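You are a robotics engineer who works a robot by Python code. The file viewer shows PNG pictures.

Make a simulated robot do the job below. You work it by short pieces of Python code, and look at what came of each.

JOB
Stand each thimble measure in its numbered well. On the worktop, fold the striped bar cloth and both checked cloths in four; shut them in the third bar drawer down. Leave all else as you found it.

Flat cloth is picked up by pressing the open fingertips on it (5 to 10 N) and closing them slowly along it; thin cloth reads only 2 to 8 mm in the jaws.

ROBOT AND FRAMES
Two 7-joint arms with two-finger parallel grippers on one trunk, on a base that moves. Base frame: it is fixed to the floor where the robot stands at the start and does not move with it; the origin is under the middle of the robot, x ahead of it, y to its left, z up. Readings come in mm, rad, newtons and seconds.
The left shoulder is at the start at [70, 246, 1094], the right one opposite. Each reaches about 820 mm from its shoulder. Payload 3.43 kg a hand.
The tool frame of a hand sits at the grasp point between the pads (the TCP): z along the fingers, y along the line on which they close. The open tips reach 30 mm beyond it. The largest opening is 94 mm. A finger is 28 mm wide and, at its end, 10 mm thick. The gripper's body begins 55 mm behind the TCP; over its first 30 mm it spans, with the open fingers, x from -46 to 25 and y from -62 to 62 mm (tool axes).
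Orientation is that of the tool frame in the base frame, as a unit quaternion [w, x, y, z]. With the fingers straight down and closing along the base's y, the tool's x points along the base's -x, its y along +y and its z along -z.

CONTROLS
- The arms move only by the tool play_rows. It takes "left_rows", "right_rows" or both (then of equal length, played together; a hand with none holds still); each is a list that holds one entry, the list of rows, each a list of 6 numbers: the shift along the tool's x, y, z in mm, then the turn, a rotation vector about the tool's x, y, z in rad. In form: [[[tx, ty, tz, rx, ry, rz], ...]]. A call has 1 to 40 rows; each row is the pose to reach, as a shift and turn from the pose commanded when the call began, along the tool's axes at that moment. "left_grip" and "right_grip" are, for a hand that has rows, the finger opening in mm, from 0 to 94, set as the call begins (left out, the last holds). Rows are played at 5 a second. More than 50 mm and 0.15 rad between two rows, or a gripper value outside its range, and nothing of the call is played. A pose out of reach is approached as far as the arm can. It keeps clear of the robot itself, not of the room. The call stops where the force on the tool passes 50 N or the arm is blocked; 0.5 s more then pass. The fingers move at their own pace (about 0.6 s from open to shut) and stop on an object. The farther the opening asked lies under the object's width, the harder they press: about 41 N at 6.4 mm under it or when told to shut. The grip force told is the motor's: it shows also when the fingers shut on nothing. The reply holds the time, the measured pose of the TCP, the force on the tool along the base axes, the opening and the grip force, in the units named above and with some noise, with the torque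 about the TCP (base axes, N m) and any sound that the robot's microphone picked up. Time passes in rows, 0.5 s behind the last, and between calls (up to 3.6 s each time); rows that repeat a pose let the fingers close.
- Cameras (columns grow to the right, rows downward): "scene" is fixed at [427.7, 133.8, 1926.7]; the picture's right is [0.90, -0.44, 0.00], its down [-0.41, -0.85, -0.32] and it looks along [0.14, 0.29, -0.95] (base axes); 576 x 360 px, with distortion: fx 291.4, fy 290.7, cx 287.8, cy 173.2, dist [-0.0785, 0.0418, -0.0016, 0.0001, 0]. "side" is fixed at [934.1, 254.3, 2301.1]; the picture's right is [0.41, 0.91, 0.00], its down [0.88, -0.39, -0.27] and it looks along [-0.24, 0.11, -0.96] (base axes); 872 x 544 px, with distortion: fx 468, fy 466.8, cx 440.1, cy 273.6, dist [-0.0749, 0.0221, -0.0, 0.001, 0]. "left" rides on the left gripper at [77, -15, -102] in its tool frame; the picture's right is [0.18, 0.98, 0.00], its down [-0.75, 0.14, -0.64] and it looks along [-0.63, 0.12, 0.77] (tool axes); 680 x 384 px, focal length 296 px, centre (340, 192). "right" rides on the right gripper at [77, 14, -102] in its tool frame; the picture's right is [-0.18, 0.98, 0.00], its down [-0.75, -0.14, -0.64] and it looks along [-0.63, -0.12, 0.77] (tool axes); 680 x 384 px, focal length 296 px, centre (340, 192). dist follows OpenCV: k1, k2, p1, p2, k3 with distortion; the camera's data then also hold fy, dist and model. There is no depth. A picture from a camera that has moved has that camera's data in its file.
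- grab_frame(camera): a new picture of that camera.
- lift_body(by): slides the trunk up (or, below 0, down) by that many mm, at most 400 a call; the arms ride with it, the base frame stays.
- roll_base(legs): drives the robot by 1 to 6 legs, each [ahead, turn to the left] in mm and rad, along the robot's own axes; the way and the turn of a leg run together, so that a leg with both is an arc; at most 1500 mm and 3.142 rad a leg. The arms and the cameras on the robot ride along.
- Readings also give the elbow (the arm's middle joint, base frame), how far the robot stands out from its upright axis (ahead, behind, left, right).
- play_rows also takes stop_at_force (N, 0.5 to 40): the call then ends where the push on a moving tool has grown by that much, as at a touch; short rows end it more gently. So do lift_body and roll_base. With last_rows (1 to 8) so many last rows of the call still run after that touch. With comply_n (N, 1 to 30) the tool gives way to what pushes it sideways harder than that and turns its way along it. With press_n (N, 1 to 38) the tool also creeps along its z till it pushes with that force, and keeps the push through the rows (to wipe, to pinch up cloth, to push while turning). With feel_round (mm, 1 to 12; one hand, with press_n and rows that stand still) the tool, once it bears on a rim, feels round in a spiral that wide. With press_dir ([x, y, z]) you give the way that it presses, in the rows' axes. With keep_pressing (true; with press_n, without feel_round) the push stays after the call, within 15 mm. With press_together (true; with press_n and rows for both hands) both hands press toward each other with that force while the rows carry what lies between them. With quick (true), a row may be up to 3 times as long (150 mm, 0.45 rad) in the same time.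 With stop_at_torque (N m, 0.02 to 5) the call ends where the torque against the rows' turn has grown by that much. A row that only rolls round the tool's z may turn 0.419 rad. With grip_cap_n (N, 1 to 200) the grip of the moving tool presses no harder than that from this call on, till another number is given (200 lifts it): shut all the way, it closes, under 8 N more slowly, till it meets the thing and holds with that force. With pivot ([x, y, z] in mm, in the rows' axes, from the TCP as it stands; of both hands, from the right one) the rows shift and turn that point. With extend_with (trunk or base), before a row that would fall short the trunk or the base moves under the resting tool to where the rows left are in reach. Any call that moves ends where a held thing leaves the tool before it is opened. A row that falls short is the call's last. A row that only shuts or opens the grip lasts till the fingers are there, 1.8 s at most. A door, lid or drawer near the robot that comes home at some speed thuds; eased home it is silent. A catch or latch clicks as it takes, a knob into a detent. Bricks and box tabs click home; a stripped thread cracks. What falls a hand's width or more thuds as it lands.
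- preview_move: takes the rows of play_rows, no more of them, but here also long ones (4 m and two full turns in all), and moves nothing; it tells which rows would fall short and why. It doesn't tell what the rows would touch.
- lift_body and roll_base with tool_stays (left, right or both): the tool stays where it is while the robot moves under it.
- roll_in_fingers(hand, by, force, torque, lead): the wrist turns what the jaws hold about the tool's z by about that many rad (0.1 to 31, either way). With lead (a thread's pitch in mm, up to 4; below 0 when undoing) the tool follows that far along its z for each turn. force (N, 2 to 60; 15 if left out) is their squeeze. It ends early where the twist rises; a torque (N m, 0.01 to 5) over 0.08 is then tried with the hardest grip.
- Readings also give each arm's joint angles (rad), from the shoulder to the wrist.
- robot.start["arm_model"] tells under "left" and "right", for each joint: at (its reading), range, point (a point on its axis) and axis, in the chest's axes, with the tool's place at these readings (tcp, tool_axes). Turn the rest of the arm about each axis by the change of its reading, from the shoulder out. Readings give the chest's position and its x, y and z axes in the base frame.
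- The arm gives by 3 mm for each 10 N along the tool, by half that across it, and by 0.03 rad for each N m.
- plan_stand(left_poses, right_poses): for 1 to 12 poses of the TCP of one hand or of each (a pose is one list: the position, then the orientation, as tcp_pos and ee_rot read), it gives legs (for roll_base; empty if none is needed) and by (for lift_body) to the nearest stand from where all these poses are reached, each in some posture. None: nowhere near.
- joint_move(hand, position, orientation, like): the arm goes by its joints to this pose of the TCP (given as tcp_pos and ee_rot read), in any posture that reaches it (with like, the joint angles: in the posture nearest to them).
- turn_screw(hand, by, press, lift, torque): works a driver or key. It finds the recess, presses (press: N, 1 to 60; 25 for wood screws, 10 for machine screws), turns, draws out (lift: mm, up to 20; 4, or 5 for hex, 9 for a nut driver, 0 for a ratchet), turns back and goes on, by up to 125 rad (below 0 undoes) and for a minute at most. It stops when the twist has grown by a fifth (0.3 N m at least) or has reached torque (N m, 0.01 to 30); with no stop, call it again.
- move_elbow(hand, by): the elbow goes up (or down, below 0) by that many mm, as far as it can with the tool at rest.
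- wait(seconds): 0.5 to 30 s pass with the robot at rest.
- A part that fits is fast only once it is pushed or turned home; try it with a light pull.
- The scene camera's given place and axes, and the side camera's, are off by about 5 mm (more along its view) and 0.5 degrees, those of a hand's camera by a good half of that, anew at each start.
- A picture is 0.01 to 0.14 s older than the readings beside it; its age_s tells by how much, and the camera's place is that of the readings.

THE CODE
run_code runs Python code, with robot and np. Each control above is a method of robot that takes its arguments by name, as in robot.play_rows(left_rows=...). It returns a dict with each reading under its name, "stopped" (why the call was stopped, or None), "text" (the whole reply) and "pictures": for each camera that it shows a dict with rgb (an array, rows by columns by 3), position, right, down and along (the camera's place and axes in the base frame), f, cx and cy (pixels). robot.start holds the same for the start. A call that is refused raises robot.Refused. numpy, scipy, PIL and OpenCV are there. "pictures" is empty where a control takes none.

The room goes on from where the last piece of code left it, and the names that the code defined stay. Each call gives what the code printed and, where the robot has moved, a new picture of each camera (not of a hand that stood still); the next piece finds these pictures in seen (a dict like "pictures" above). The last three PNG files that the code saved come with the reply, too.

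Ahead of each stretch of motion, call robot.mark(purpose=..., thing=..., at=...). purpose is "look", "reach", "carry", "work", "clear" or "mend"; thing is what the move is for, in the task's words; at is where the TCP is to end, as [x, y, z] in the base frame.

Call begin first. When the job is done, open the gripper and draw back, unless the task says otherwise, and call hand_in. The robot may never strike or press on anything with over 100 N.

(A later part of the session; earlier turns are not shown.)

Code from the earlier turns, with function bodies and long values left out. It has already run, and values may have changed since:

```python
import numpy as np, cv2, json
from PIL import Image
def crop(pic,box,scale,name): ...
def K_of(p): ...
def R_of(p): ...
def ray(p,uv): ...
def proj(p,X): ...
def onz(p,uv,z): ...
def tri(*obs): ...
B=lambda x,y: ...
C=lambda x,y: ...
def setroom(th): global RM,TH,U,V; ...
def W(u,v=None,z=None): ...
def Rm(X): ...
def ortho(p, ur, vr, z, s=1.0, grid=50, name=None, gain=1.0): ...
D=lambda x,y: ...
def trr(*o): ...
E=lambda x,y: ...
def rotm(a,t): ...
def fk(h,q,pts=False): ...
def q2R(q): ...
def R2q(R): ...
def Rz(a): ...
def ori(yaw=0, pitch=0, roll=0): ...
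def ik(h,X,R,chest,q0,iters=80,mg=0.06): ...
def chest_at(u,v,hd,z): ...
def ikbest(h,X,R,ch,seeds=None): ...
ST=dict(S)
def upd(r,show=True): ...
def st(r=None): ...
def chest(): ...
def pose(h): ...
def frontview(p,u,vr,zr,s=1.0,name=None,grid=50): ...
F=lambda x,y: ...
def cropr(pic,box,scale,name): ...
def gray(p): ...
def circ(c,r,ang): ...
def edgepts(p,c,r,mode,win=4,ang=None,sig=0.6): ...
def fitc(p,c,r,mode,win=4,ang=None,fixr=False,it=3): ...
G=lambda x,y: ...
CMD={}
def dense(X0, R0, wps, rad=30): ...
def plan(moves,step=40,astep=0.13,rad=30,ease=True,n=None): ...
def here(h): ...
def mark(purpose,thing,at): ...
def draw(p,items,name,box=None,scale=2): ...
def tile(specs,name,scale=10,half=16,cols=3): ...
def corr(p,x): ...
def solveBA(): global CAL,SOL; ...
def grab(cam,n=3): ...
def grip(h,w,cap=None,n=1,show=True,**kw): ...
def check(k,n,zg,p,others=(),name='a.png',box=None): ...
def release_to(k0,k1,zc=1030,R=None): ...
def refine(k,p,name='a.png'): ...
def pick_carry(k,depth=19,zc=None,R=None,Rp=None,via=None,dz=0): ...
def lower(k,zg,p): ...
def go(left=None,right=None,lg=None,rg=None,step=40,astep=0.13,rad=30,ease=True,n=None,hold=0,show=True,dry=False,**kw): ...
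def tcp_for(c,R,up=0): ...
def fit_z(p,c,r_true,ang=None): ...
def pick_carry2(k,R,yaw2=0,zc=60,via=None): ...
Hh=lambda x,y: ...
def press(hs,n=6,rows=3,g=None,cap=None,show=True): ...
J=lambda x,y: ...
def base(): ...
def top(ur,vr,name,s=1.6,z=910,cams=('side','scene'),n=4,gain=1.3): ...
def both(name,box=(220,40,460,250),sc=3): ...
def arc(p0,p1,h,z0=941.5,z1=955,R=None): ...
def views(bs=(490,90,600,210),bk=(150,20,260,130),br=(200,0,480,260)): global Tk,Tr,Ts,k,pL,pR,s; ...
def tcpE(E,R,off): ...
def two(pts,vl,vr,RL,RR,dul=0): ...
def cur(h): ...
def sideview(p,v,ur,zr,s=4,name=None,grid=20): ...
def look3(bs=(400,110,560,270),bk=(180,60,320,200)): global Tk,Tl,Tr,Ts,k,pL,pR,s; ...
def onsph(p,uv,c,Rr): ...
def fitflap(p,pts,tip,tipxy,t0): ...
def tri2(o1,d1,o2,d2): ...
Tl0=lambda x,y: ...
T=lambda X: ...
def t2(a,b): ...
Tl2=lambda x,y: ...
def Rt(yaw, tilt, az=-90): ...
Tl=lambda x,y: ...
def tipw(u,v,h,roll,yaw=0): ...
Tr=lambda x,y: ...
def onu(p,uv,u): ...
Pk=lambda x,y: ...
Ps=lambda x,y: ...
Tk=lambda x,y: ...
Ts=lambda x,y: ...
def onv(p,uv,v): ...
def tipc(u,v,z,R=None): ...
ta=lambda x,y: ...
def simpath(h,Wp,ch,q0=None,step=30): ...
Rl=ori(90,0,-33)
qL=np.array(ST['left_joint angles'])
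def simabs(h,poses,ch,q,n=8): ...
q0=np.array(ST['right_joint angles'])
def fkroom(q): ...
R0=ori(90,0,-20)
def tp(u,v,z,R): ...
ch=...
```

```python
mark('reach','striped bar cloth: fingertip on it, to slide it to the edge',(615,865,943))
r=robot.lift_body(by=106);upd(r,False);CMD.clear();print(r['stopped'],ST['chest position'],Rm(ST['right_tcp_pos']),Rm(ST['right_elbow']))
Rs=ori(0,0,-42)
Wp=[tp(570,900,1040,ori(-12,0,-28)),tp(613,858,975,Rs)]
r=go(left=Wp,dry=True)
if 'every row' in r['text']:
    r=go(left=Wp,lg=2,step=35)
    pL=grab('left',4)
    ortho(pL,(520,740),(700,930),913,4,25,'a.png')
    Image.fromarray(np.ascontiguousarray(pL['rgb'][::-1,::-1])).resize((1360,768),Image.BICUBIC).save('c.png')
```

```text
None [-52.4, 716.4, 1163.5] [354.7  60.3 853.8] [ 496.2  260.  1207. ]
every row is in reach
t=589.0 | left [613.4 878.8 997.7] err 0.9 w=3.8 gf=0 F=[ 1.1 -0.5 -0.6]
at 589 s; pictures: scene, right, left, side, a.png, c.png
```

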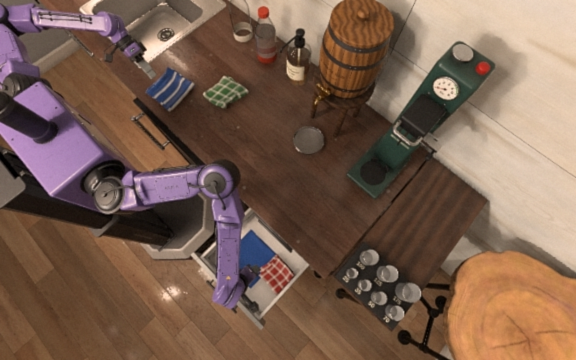

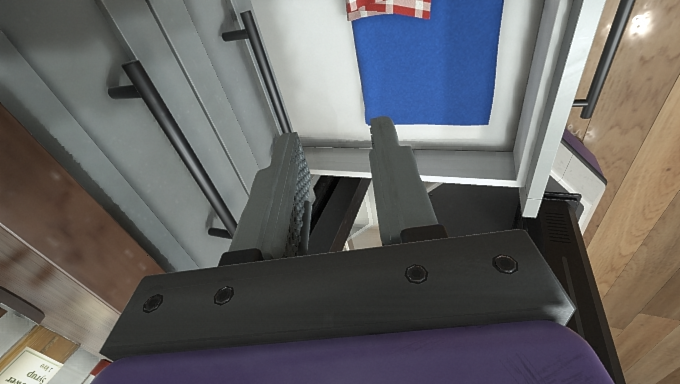

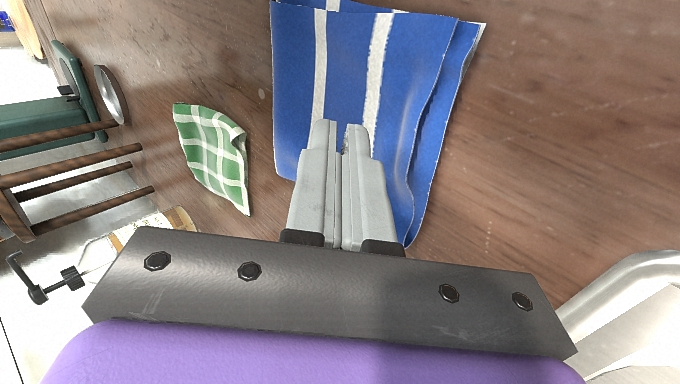

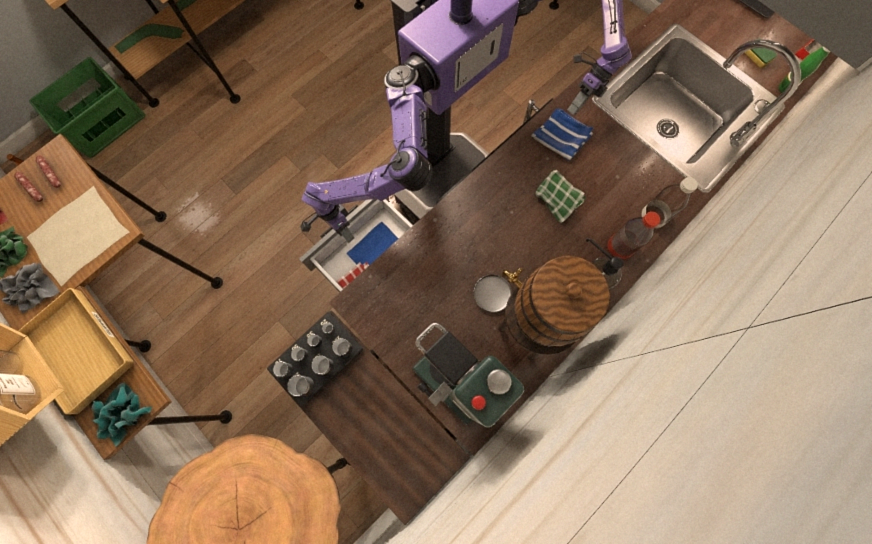

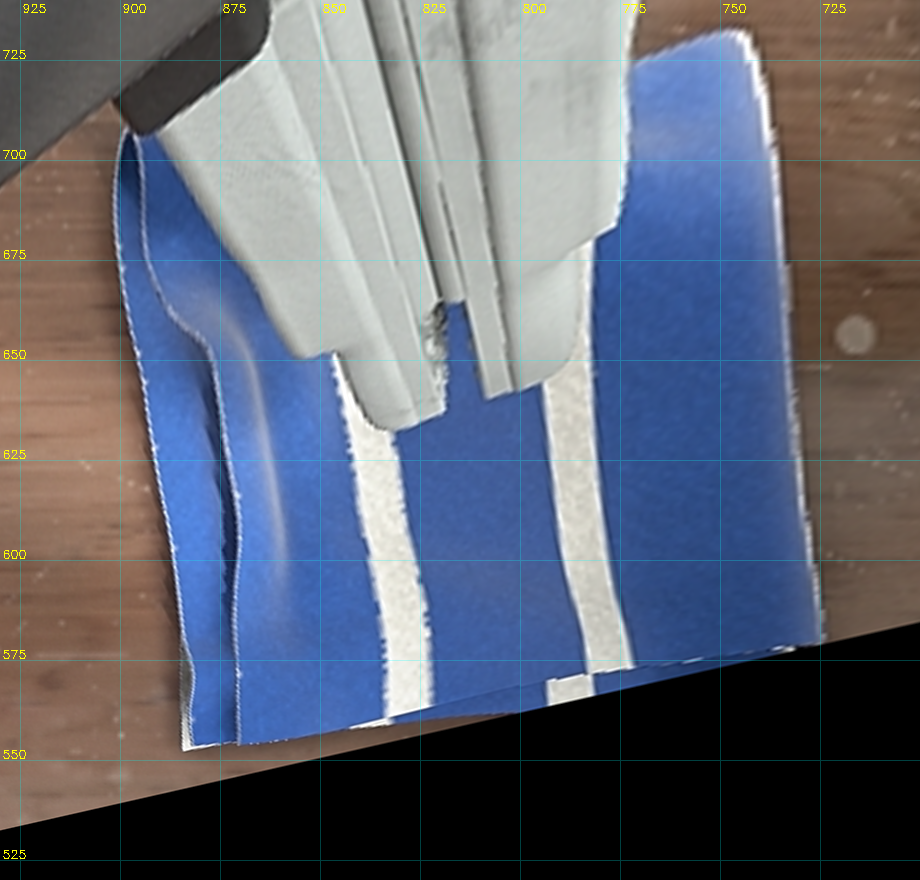

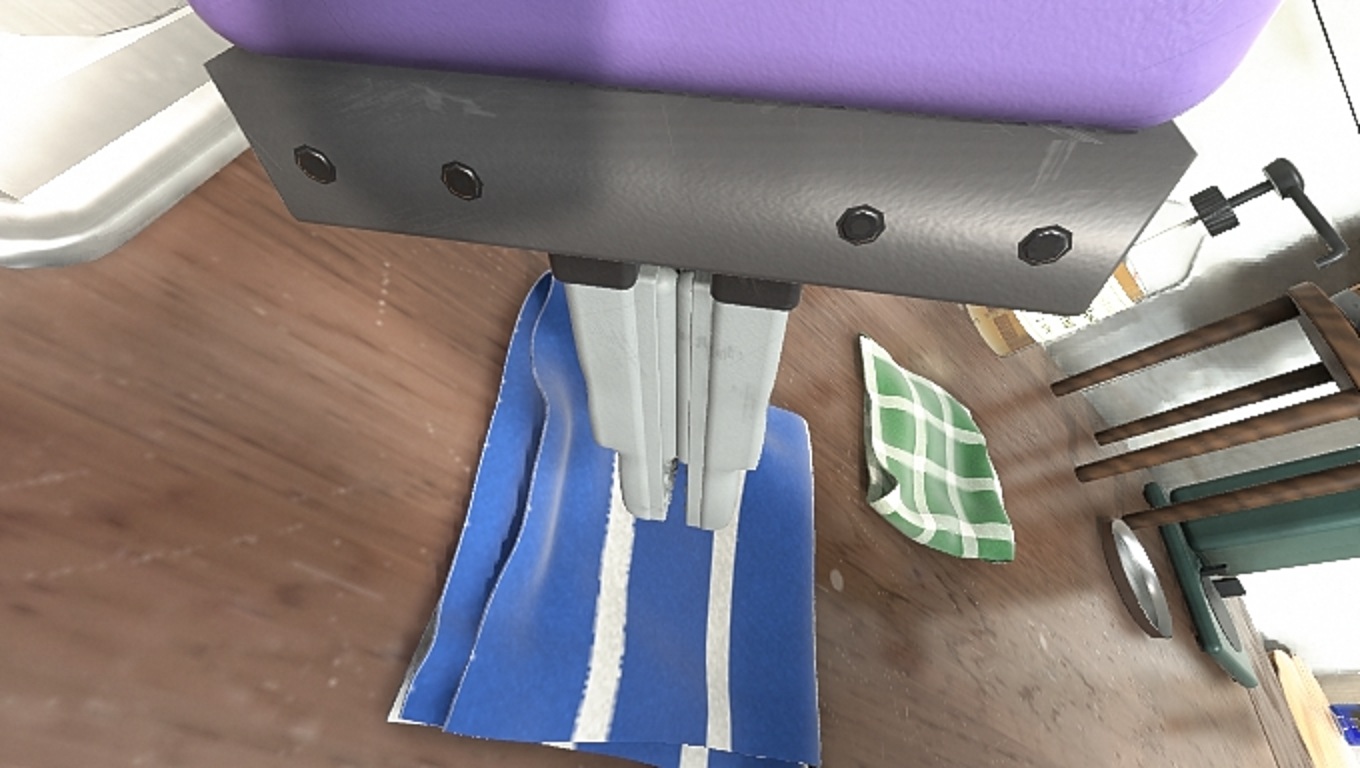

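```python
r=go(left=[tp(614,846,935,Rs),tp(614,842,923,Rs)],step=15)
press(['left'],7,4)
pA=grab('left',2)
p=here('left');print(p)
mark('work','striped bar cloth: slide it along to the front edge',(540,360,942))
r=go(left=[((592,p[1]-35,p[2]),Rs),((592,p[1]-130,p[2]),Rs)],step=16,rad=15,press_n=7)
pL=grab('left',2)
Image.fromarray(np.hstack([np.ascontiguousarray(q['rgb'][::-1,::-1])[100:384,130:520] for q in (pA,pL)])).resize((1800,655),Image.BICUBIC).save('c.png')
P=top((480,860),(520,920),'a.png',s=2,z=915)
```

```text
t=590.5 | left [614.7 863.  945.3] err 1.2 w=3.8 gf=0 F=[ 1.3 -0.5 -0.8] 
press left t=591.8 None [614.9 858.9 942.9] w 2.2 gf 0.0 F [0.8 1.4 5.6]
[614.   859.45 942.38]
t=594.3 | left [593.2 732.2 944. ] err 3.4 w=2.6 gf=0 F=[ 0.7  0.6 -0.4]
at 594 s; pictures: scene, left, side, c.png, a.png
```

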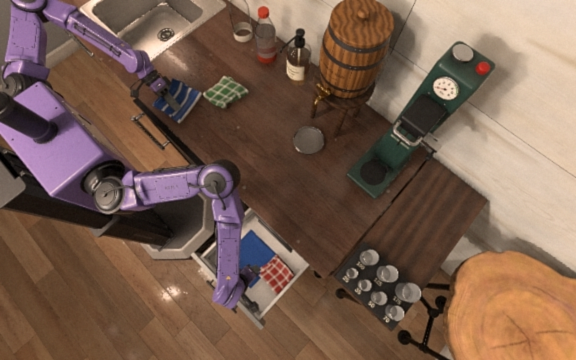

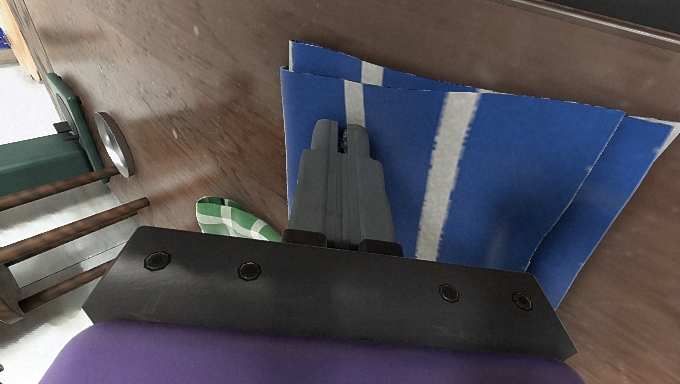

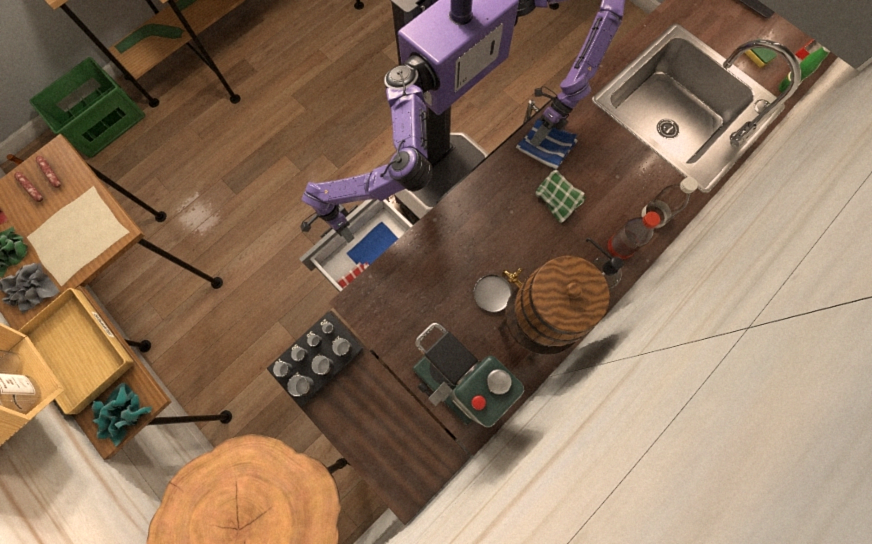

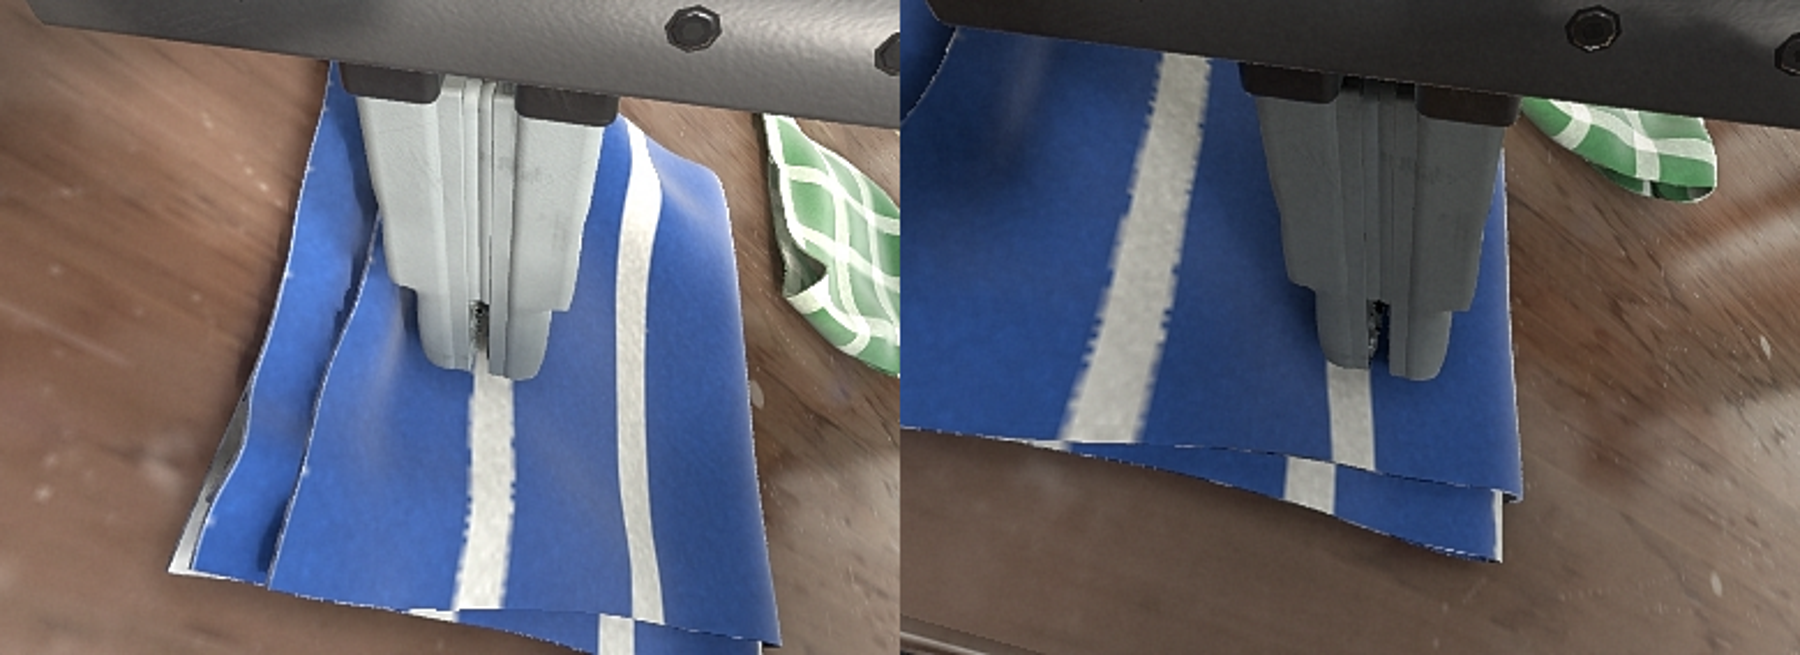

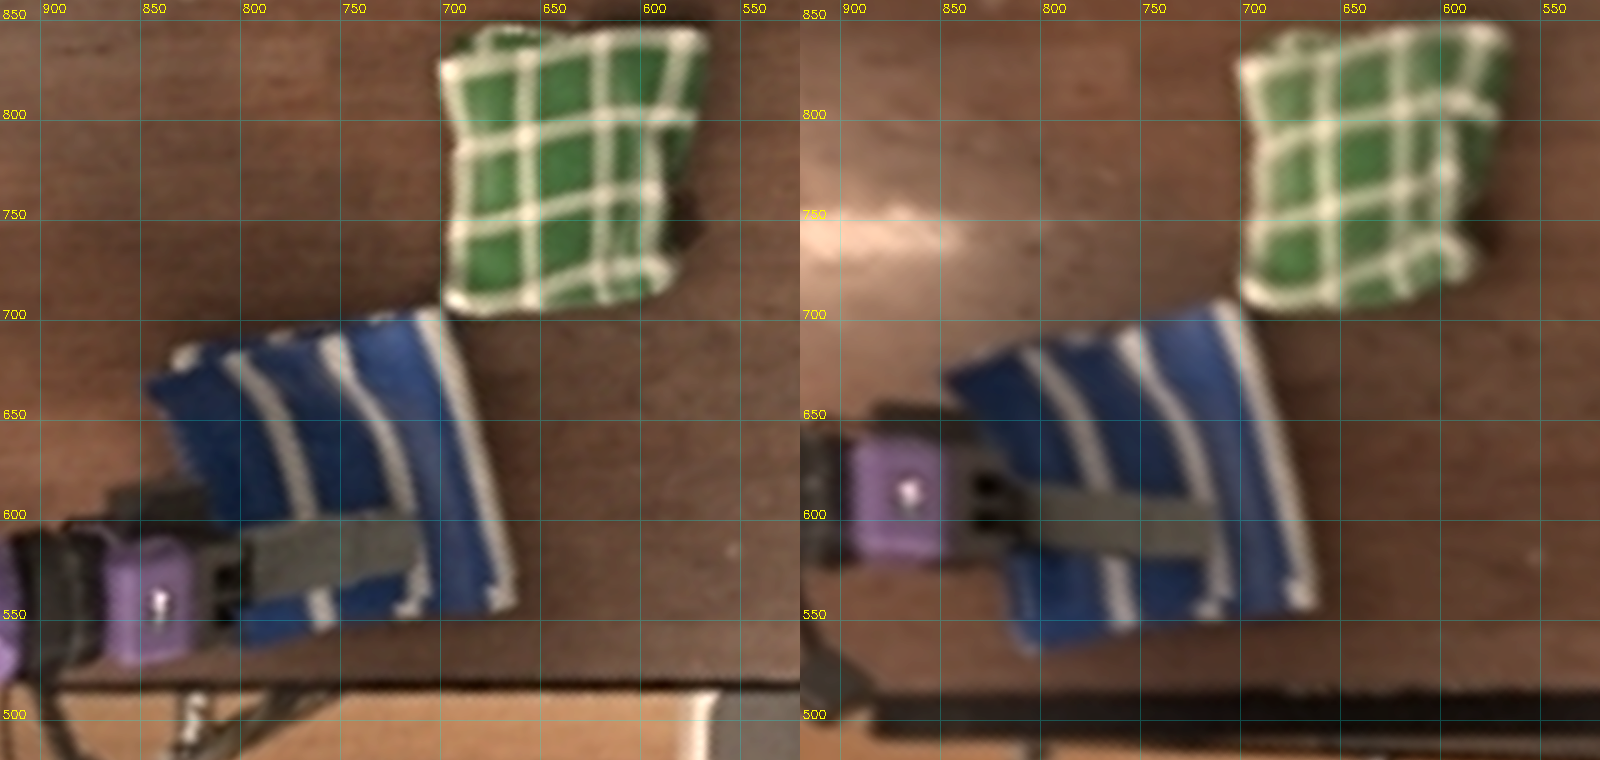

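```python
CMD.pop('left',None)
Rs8=ori(8,0,-42)
mark('mend','striped bar cloth: fingertip back onto it',(610,790,943))
r=go(left=[tp(595,716,945,Rs),tp(610,772,946,Rs8),tp(611,771,921.5,Rs8)],step=20,rad=10)
def down(h): return [round(float(x),4) for x in cur(h)[1].T@np.array([0,0,-1.])]
def vpress(h,n,rows=3):
    R=cur(h)[1];X=cur(h)[0]
    r=robot.play_rows(**{h+'_rows':[[[0,0,0,0,0,0]]*rows]},press_n=n,press_dir=down(h));upd(r,False)
    CMD[h]=(np.r_[X[:2],r[h+'_tcp_pos'][2]],R);print('vpress',Rm(r[h+'_tcp_pos']),Rm(r[h+'_force']));return r
def vslide(h,Wp,n=9,step=10,rad=15):
    z=here(h)[2];Wp=[(np.r_[w[0][:2],z],w[1]) for w in Wp]
    r=go(**{h:Wp},step=step,rad=rad,press_n=n,press_dir=down(h))
    CMD[h]=(np.r_[W(Wp[-1][0])[:2],r[h+'_tcp_pos'][2]],Wp[-1][1]);return r
vpress('left',9,4)
pA=grab('left',2)
mark('work','striped bar cloth: slide it along to the front edge',(560,360,942))
r=vslide('left',[tp(598,755,920,Rs),tp(598,670,920,Rs)])
pL=grab('left',2)
Image.fromarray(np.hstack([np.ascontiguousarray(q['rgb'][::-1,::-1])[100:384,130:520] for q in (pA,pL)])).resize((1800,655),Image.BICUBIC).save('c.png')
P=top((480,860),(480,880),'a.png',s=2,z=915)
```

```text
t=596.1 | left [608.  790.7 943.9] err 0.4 w=2.6 gf=0 F=[ 0.6 -0.7 -0.4] 
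vpress [607.8 790.9 942.7] [ 1.2  0.4 10.4]
t=600.0 | left [597.7 691.3 942.9] err 1.3 w=1.9 gf=0 F=[0.7 2.1 9.3]
at 600 s; pictures: scene, left, side, c.png, a.png
```

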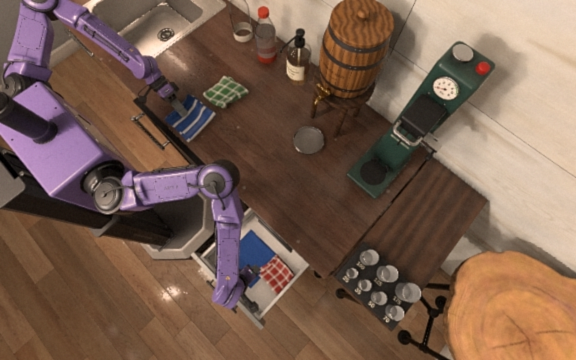

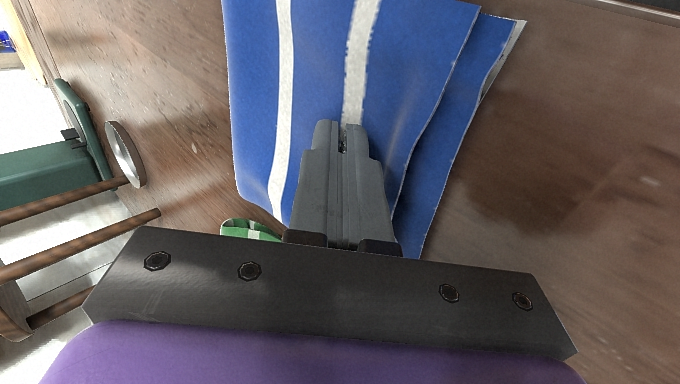

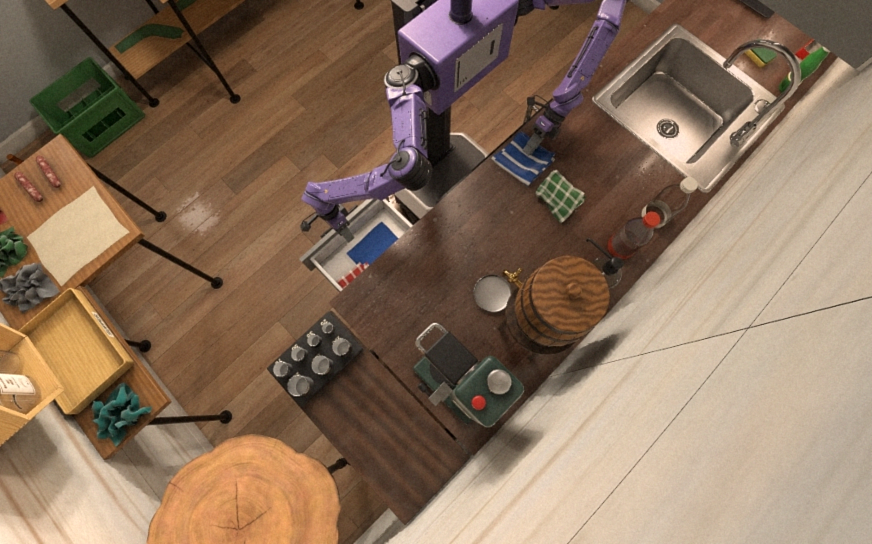

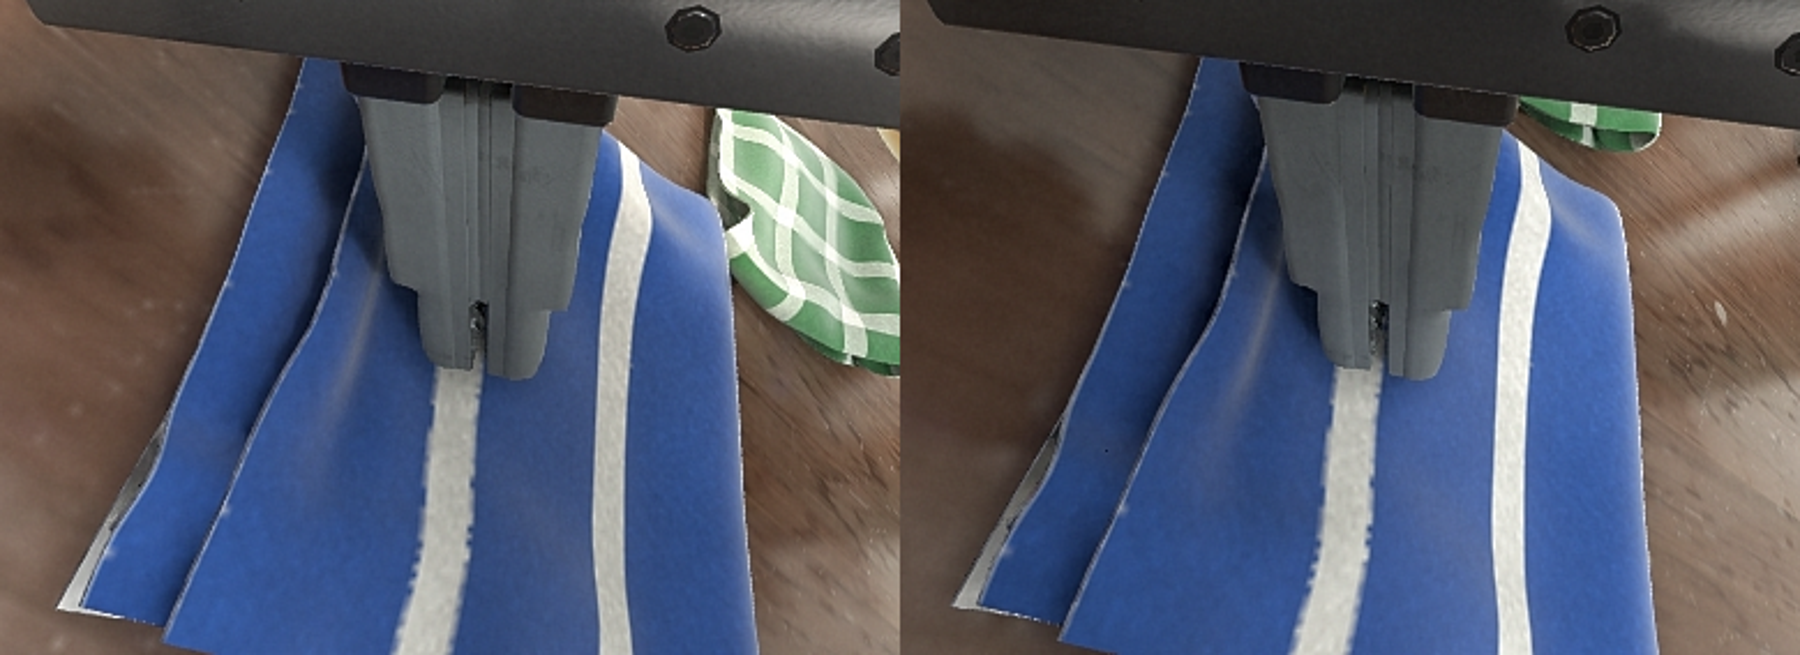

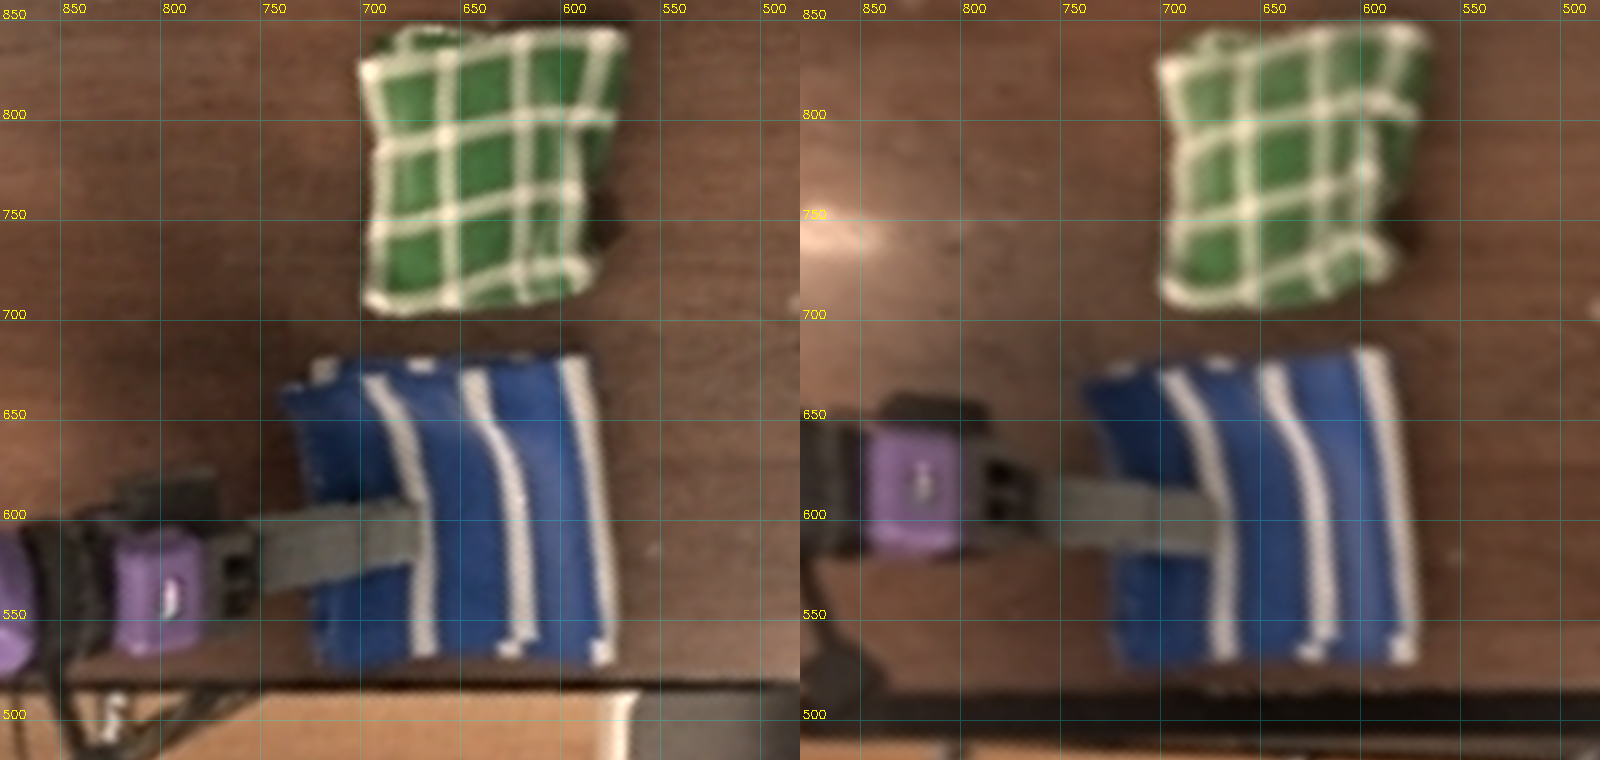

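```python
Wp=[tp(598,420,920,Rs),tp(590,365,920,Rs),tp(554,340,920,Rs)]
z=here('left')[2]
r=go(left=[(np.r_[w[0][:2],z],w[1]) for w in Wp],step=11,dry=True)
if 'every row' in r['text']:
    r=vslide('left',Wp,step=11,rad=25)
    pL=grab('left',2);pR=grab('right',3)
    Image.fromarray(np.ascontiguousarray(pL['rgb'][::-1,::-1])).resize((1360,768),Image.BICUBIC).save('c.png')
    P=top((440,720),(180,460),'a.png',s=2.5,z=912);st()
```

```text
every row is in reach
t=607.3 | left [555.5 361.4 942.9] err 2.0 w=1.9 gf=0 F=[2.7 0.1 9.1] 
t=607.3 stop=None
 left room [555.5 361.4 942.9] w=1.9 gf=0 F=[2.7 0.1 9.1] q=[ 1.82 -0.41  1.13  1.29 -1.04 -0.46  1.66]
 right room [354.5  61.  855.1] w=34.6 gf=0 F=[0.2 0.8 1.4] q=[ 1.81  0.58 -1.19  1.94 -1.83  1.55 -1.45]
at 607 s; pictures: scene, left, side, c.png, a.png
```

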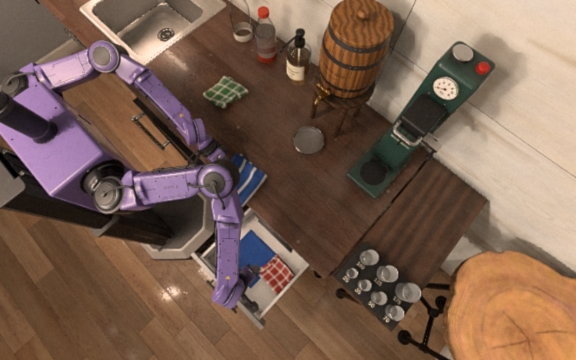

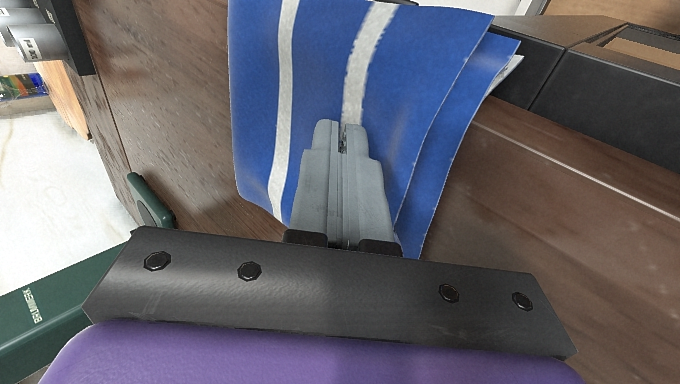

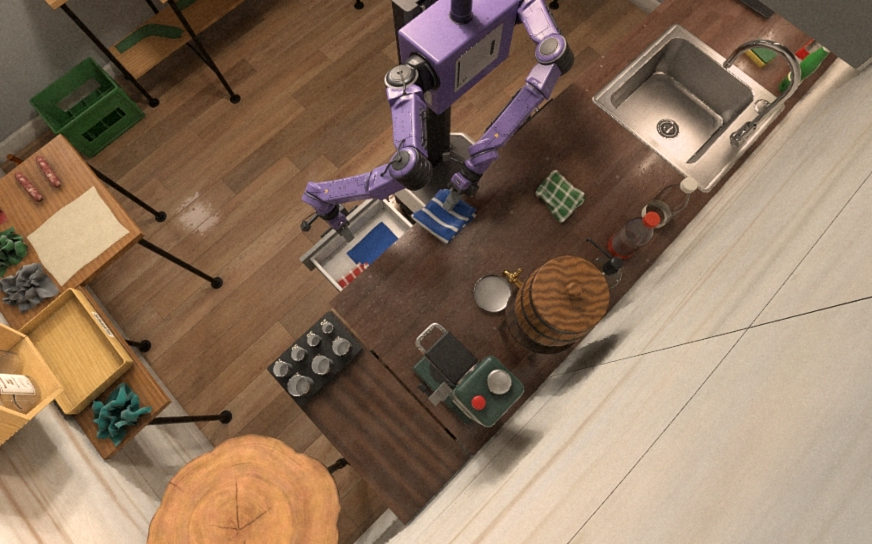

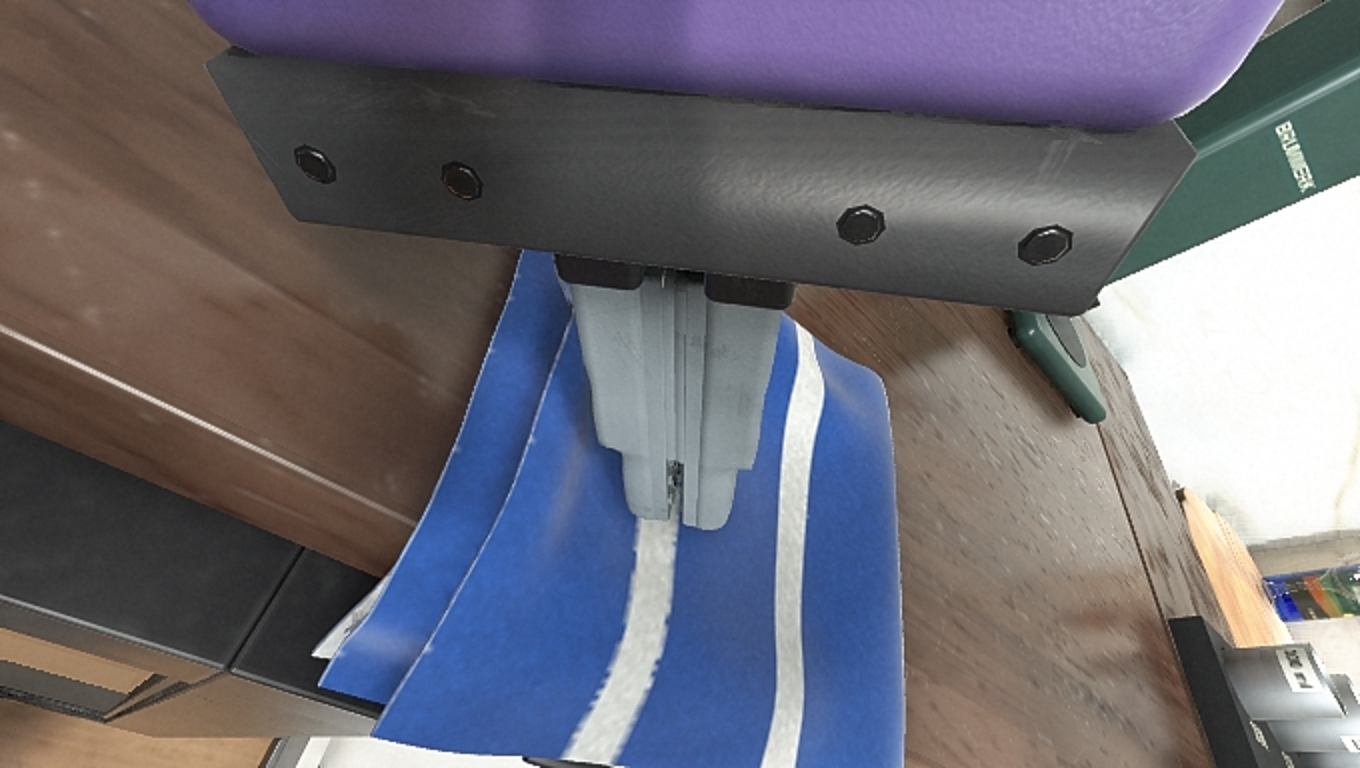

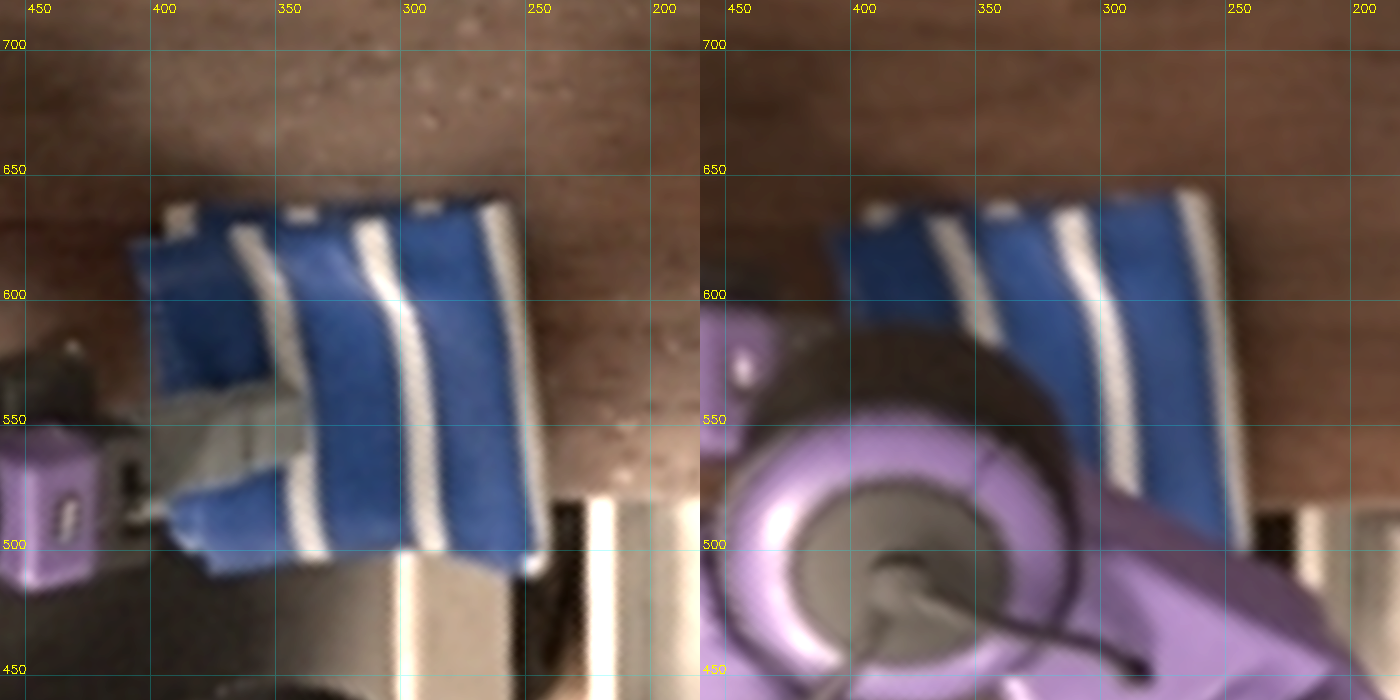

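```python
Rc=ori(96,0,-90)
Lw=[tp(560,365,975,Rs),tp(660,540,1010,Rs),tp(768,672,985,Rs)]
Rw=[tp(385,110,835,ori(92,0,-35)),tp(410,215,875,ori(96,0,-68)),tp(464,308,902,Rc)]
r=go(left=Lw,right=Rw,dry=True)
if 'every row' in r['text']:
    mark('reach','striped bar cloth: overhanging edge',tp(516,316,912,Rc)[0])
    r=go(left=Lw,right=Rw,rg=94);print(Rm(ST['right_elbow']))
    pR=grab('right',4);pL=grab('left',4)
    Image.fromarray(np.ascontiguousarray(pR['rgb'][::-1,::-1])).resize((1360,768),Image.BICUBIC).save('c.png')
    Image.fromarray(np.ascontiguousarray(pL['rgb'][::-1,::-1])).resize((1360,768),Image.BICUBIC).save('a.png')
    s=grab('side',5);k=grab('scene',5);Image.fromarray(np.hstack([ortho(q,(440,720),(180,460),905,2.5,50,None,1.3) for q in (s,k)])).save('b.png');st()
```

```text
every row is in reach
t=610.3 | left [ 767.8  691.7 1003.6] err 3.7 w=2.6 gf=0 F=[ 1.2 -1.1 -1.9] | right [434.9 304.7 901.7] err 0.8 w=94.1 gf=0 F=[0.3 3.9 3.5] 
[ 310.4  157.9 1206. ]
t=610.3 stop=None
 left room [ 767.8  691.7 1003.6] w=2.6 gf=0 F=[ 1.2 -1.1 -1.9] q=[ 1.67  0.53  1.38  1.44 -0.61 -1.07  0.95]
 right room [434.9 304.7 901.7] w=94.1 gf=0 F=[0.3 3.9 3.5] q=[ 2.62  1.29 -1.2   2.32 -2.38  2.13 -2.81]
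at 610 s; pictures: scene, right, left, side, c.png, a.png, b.png
```

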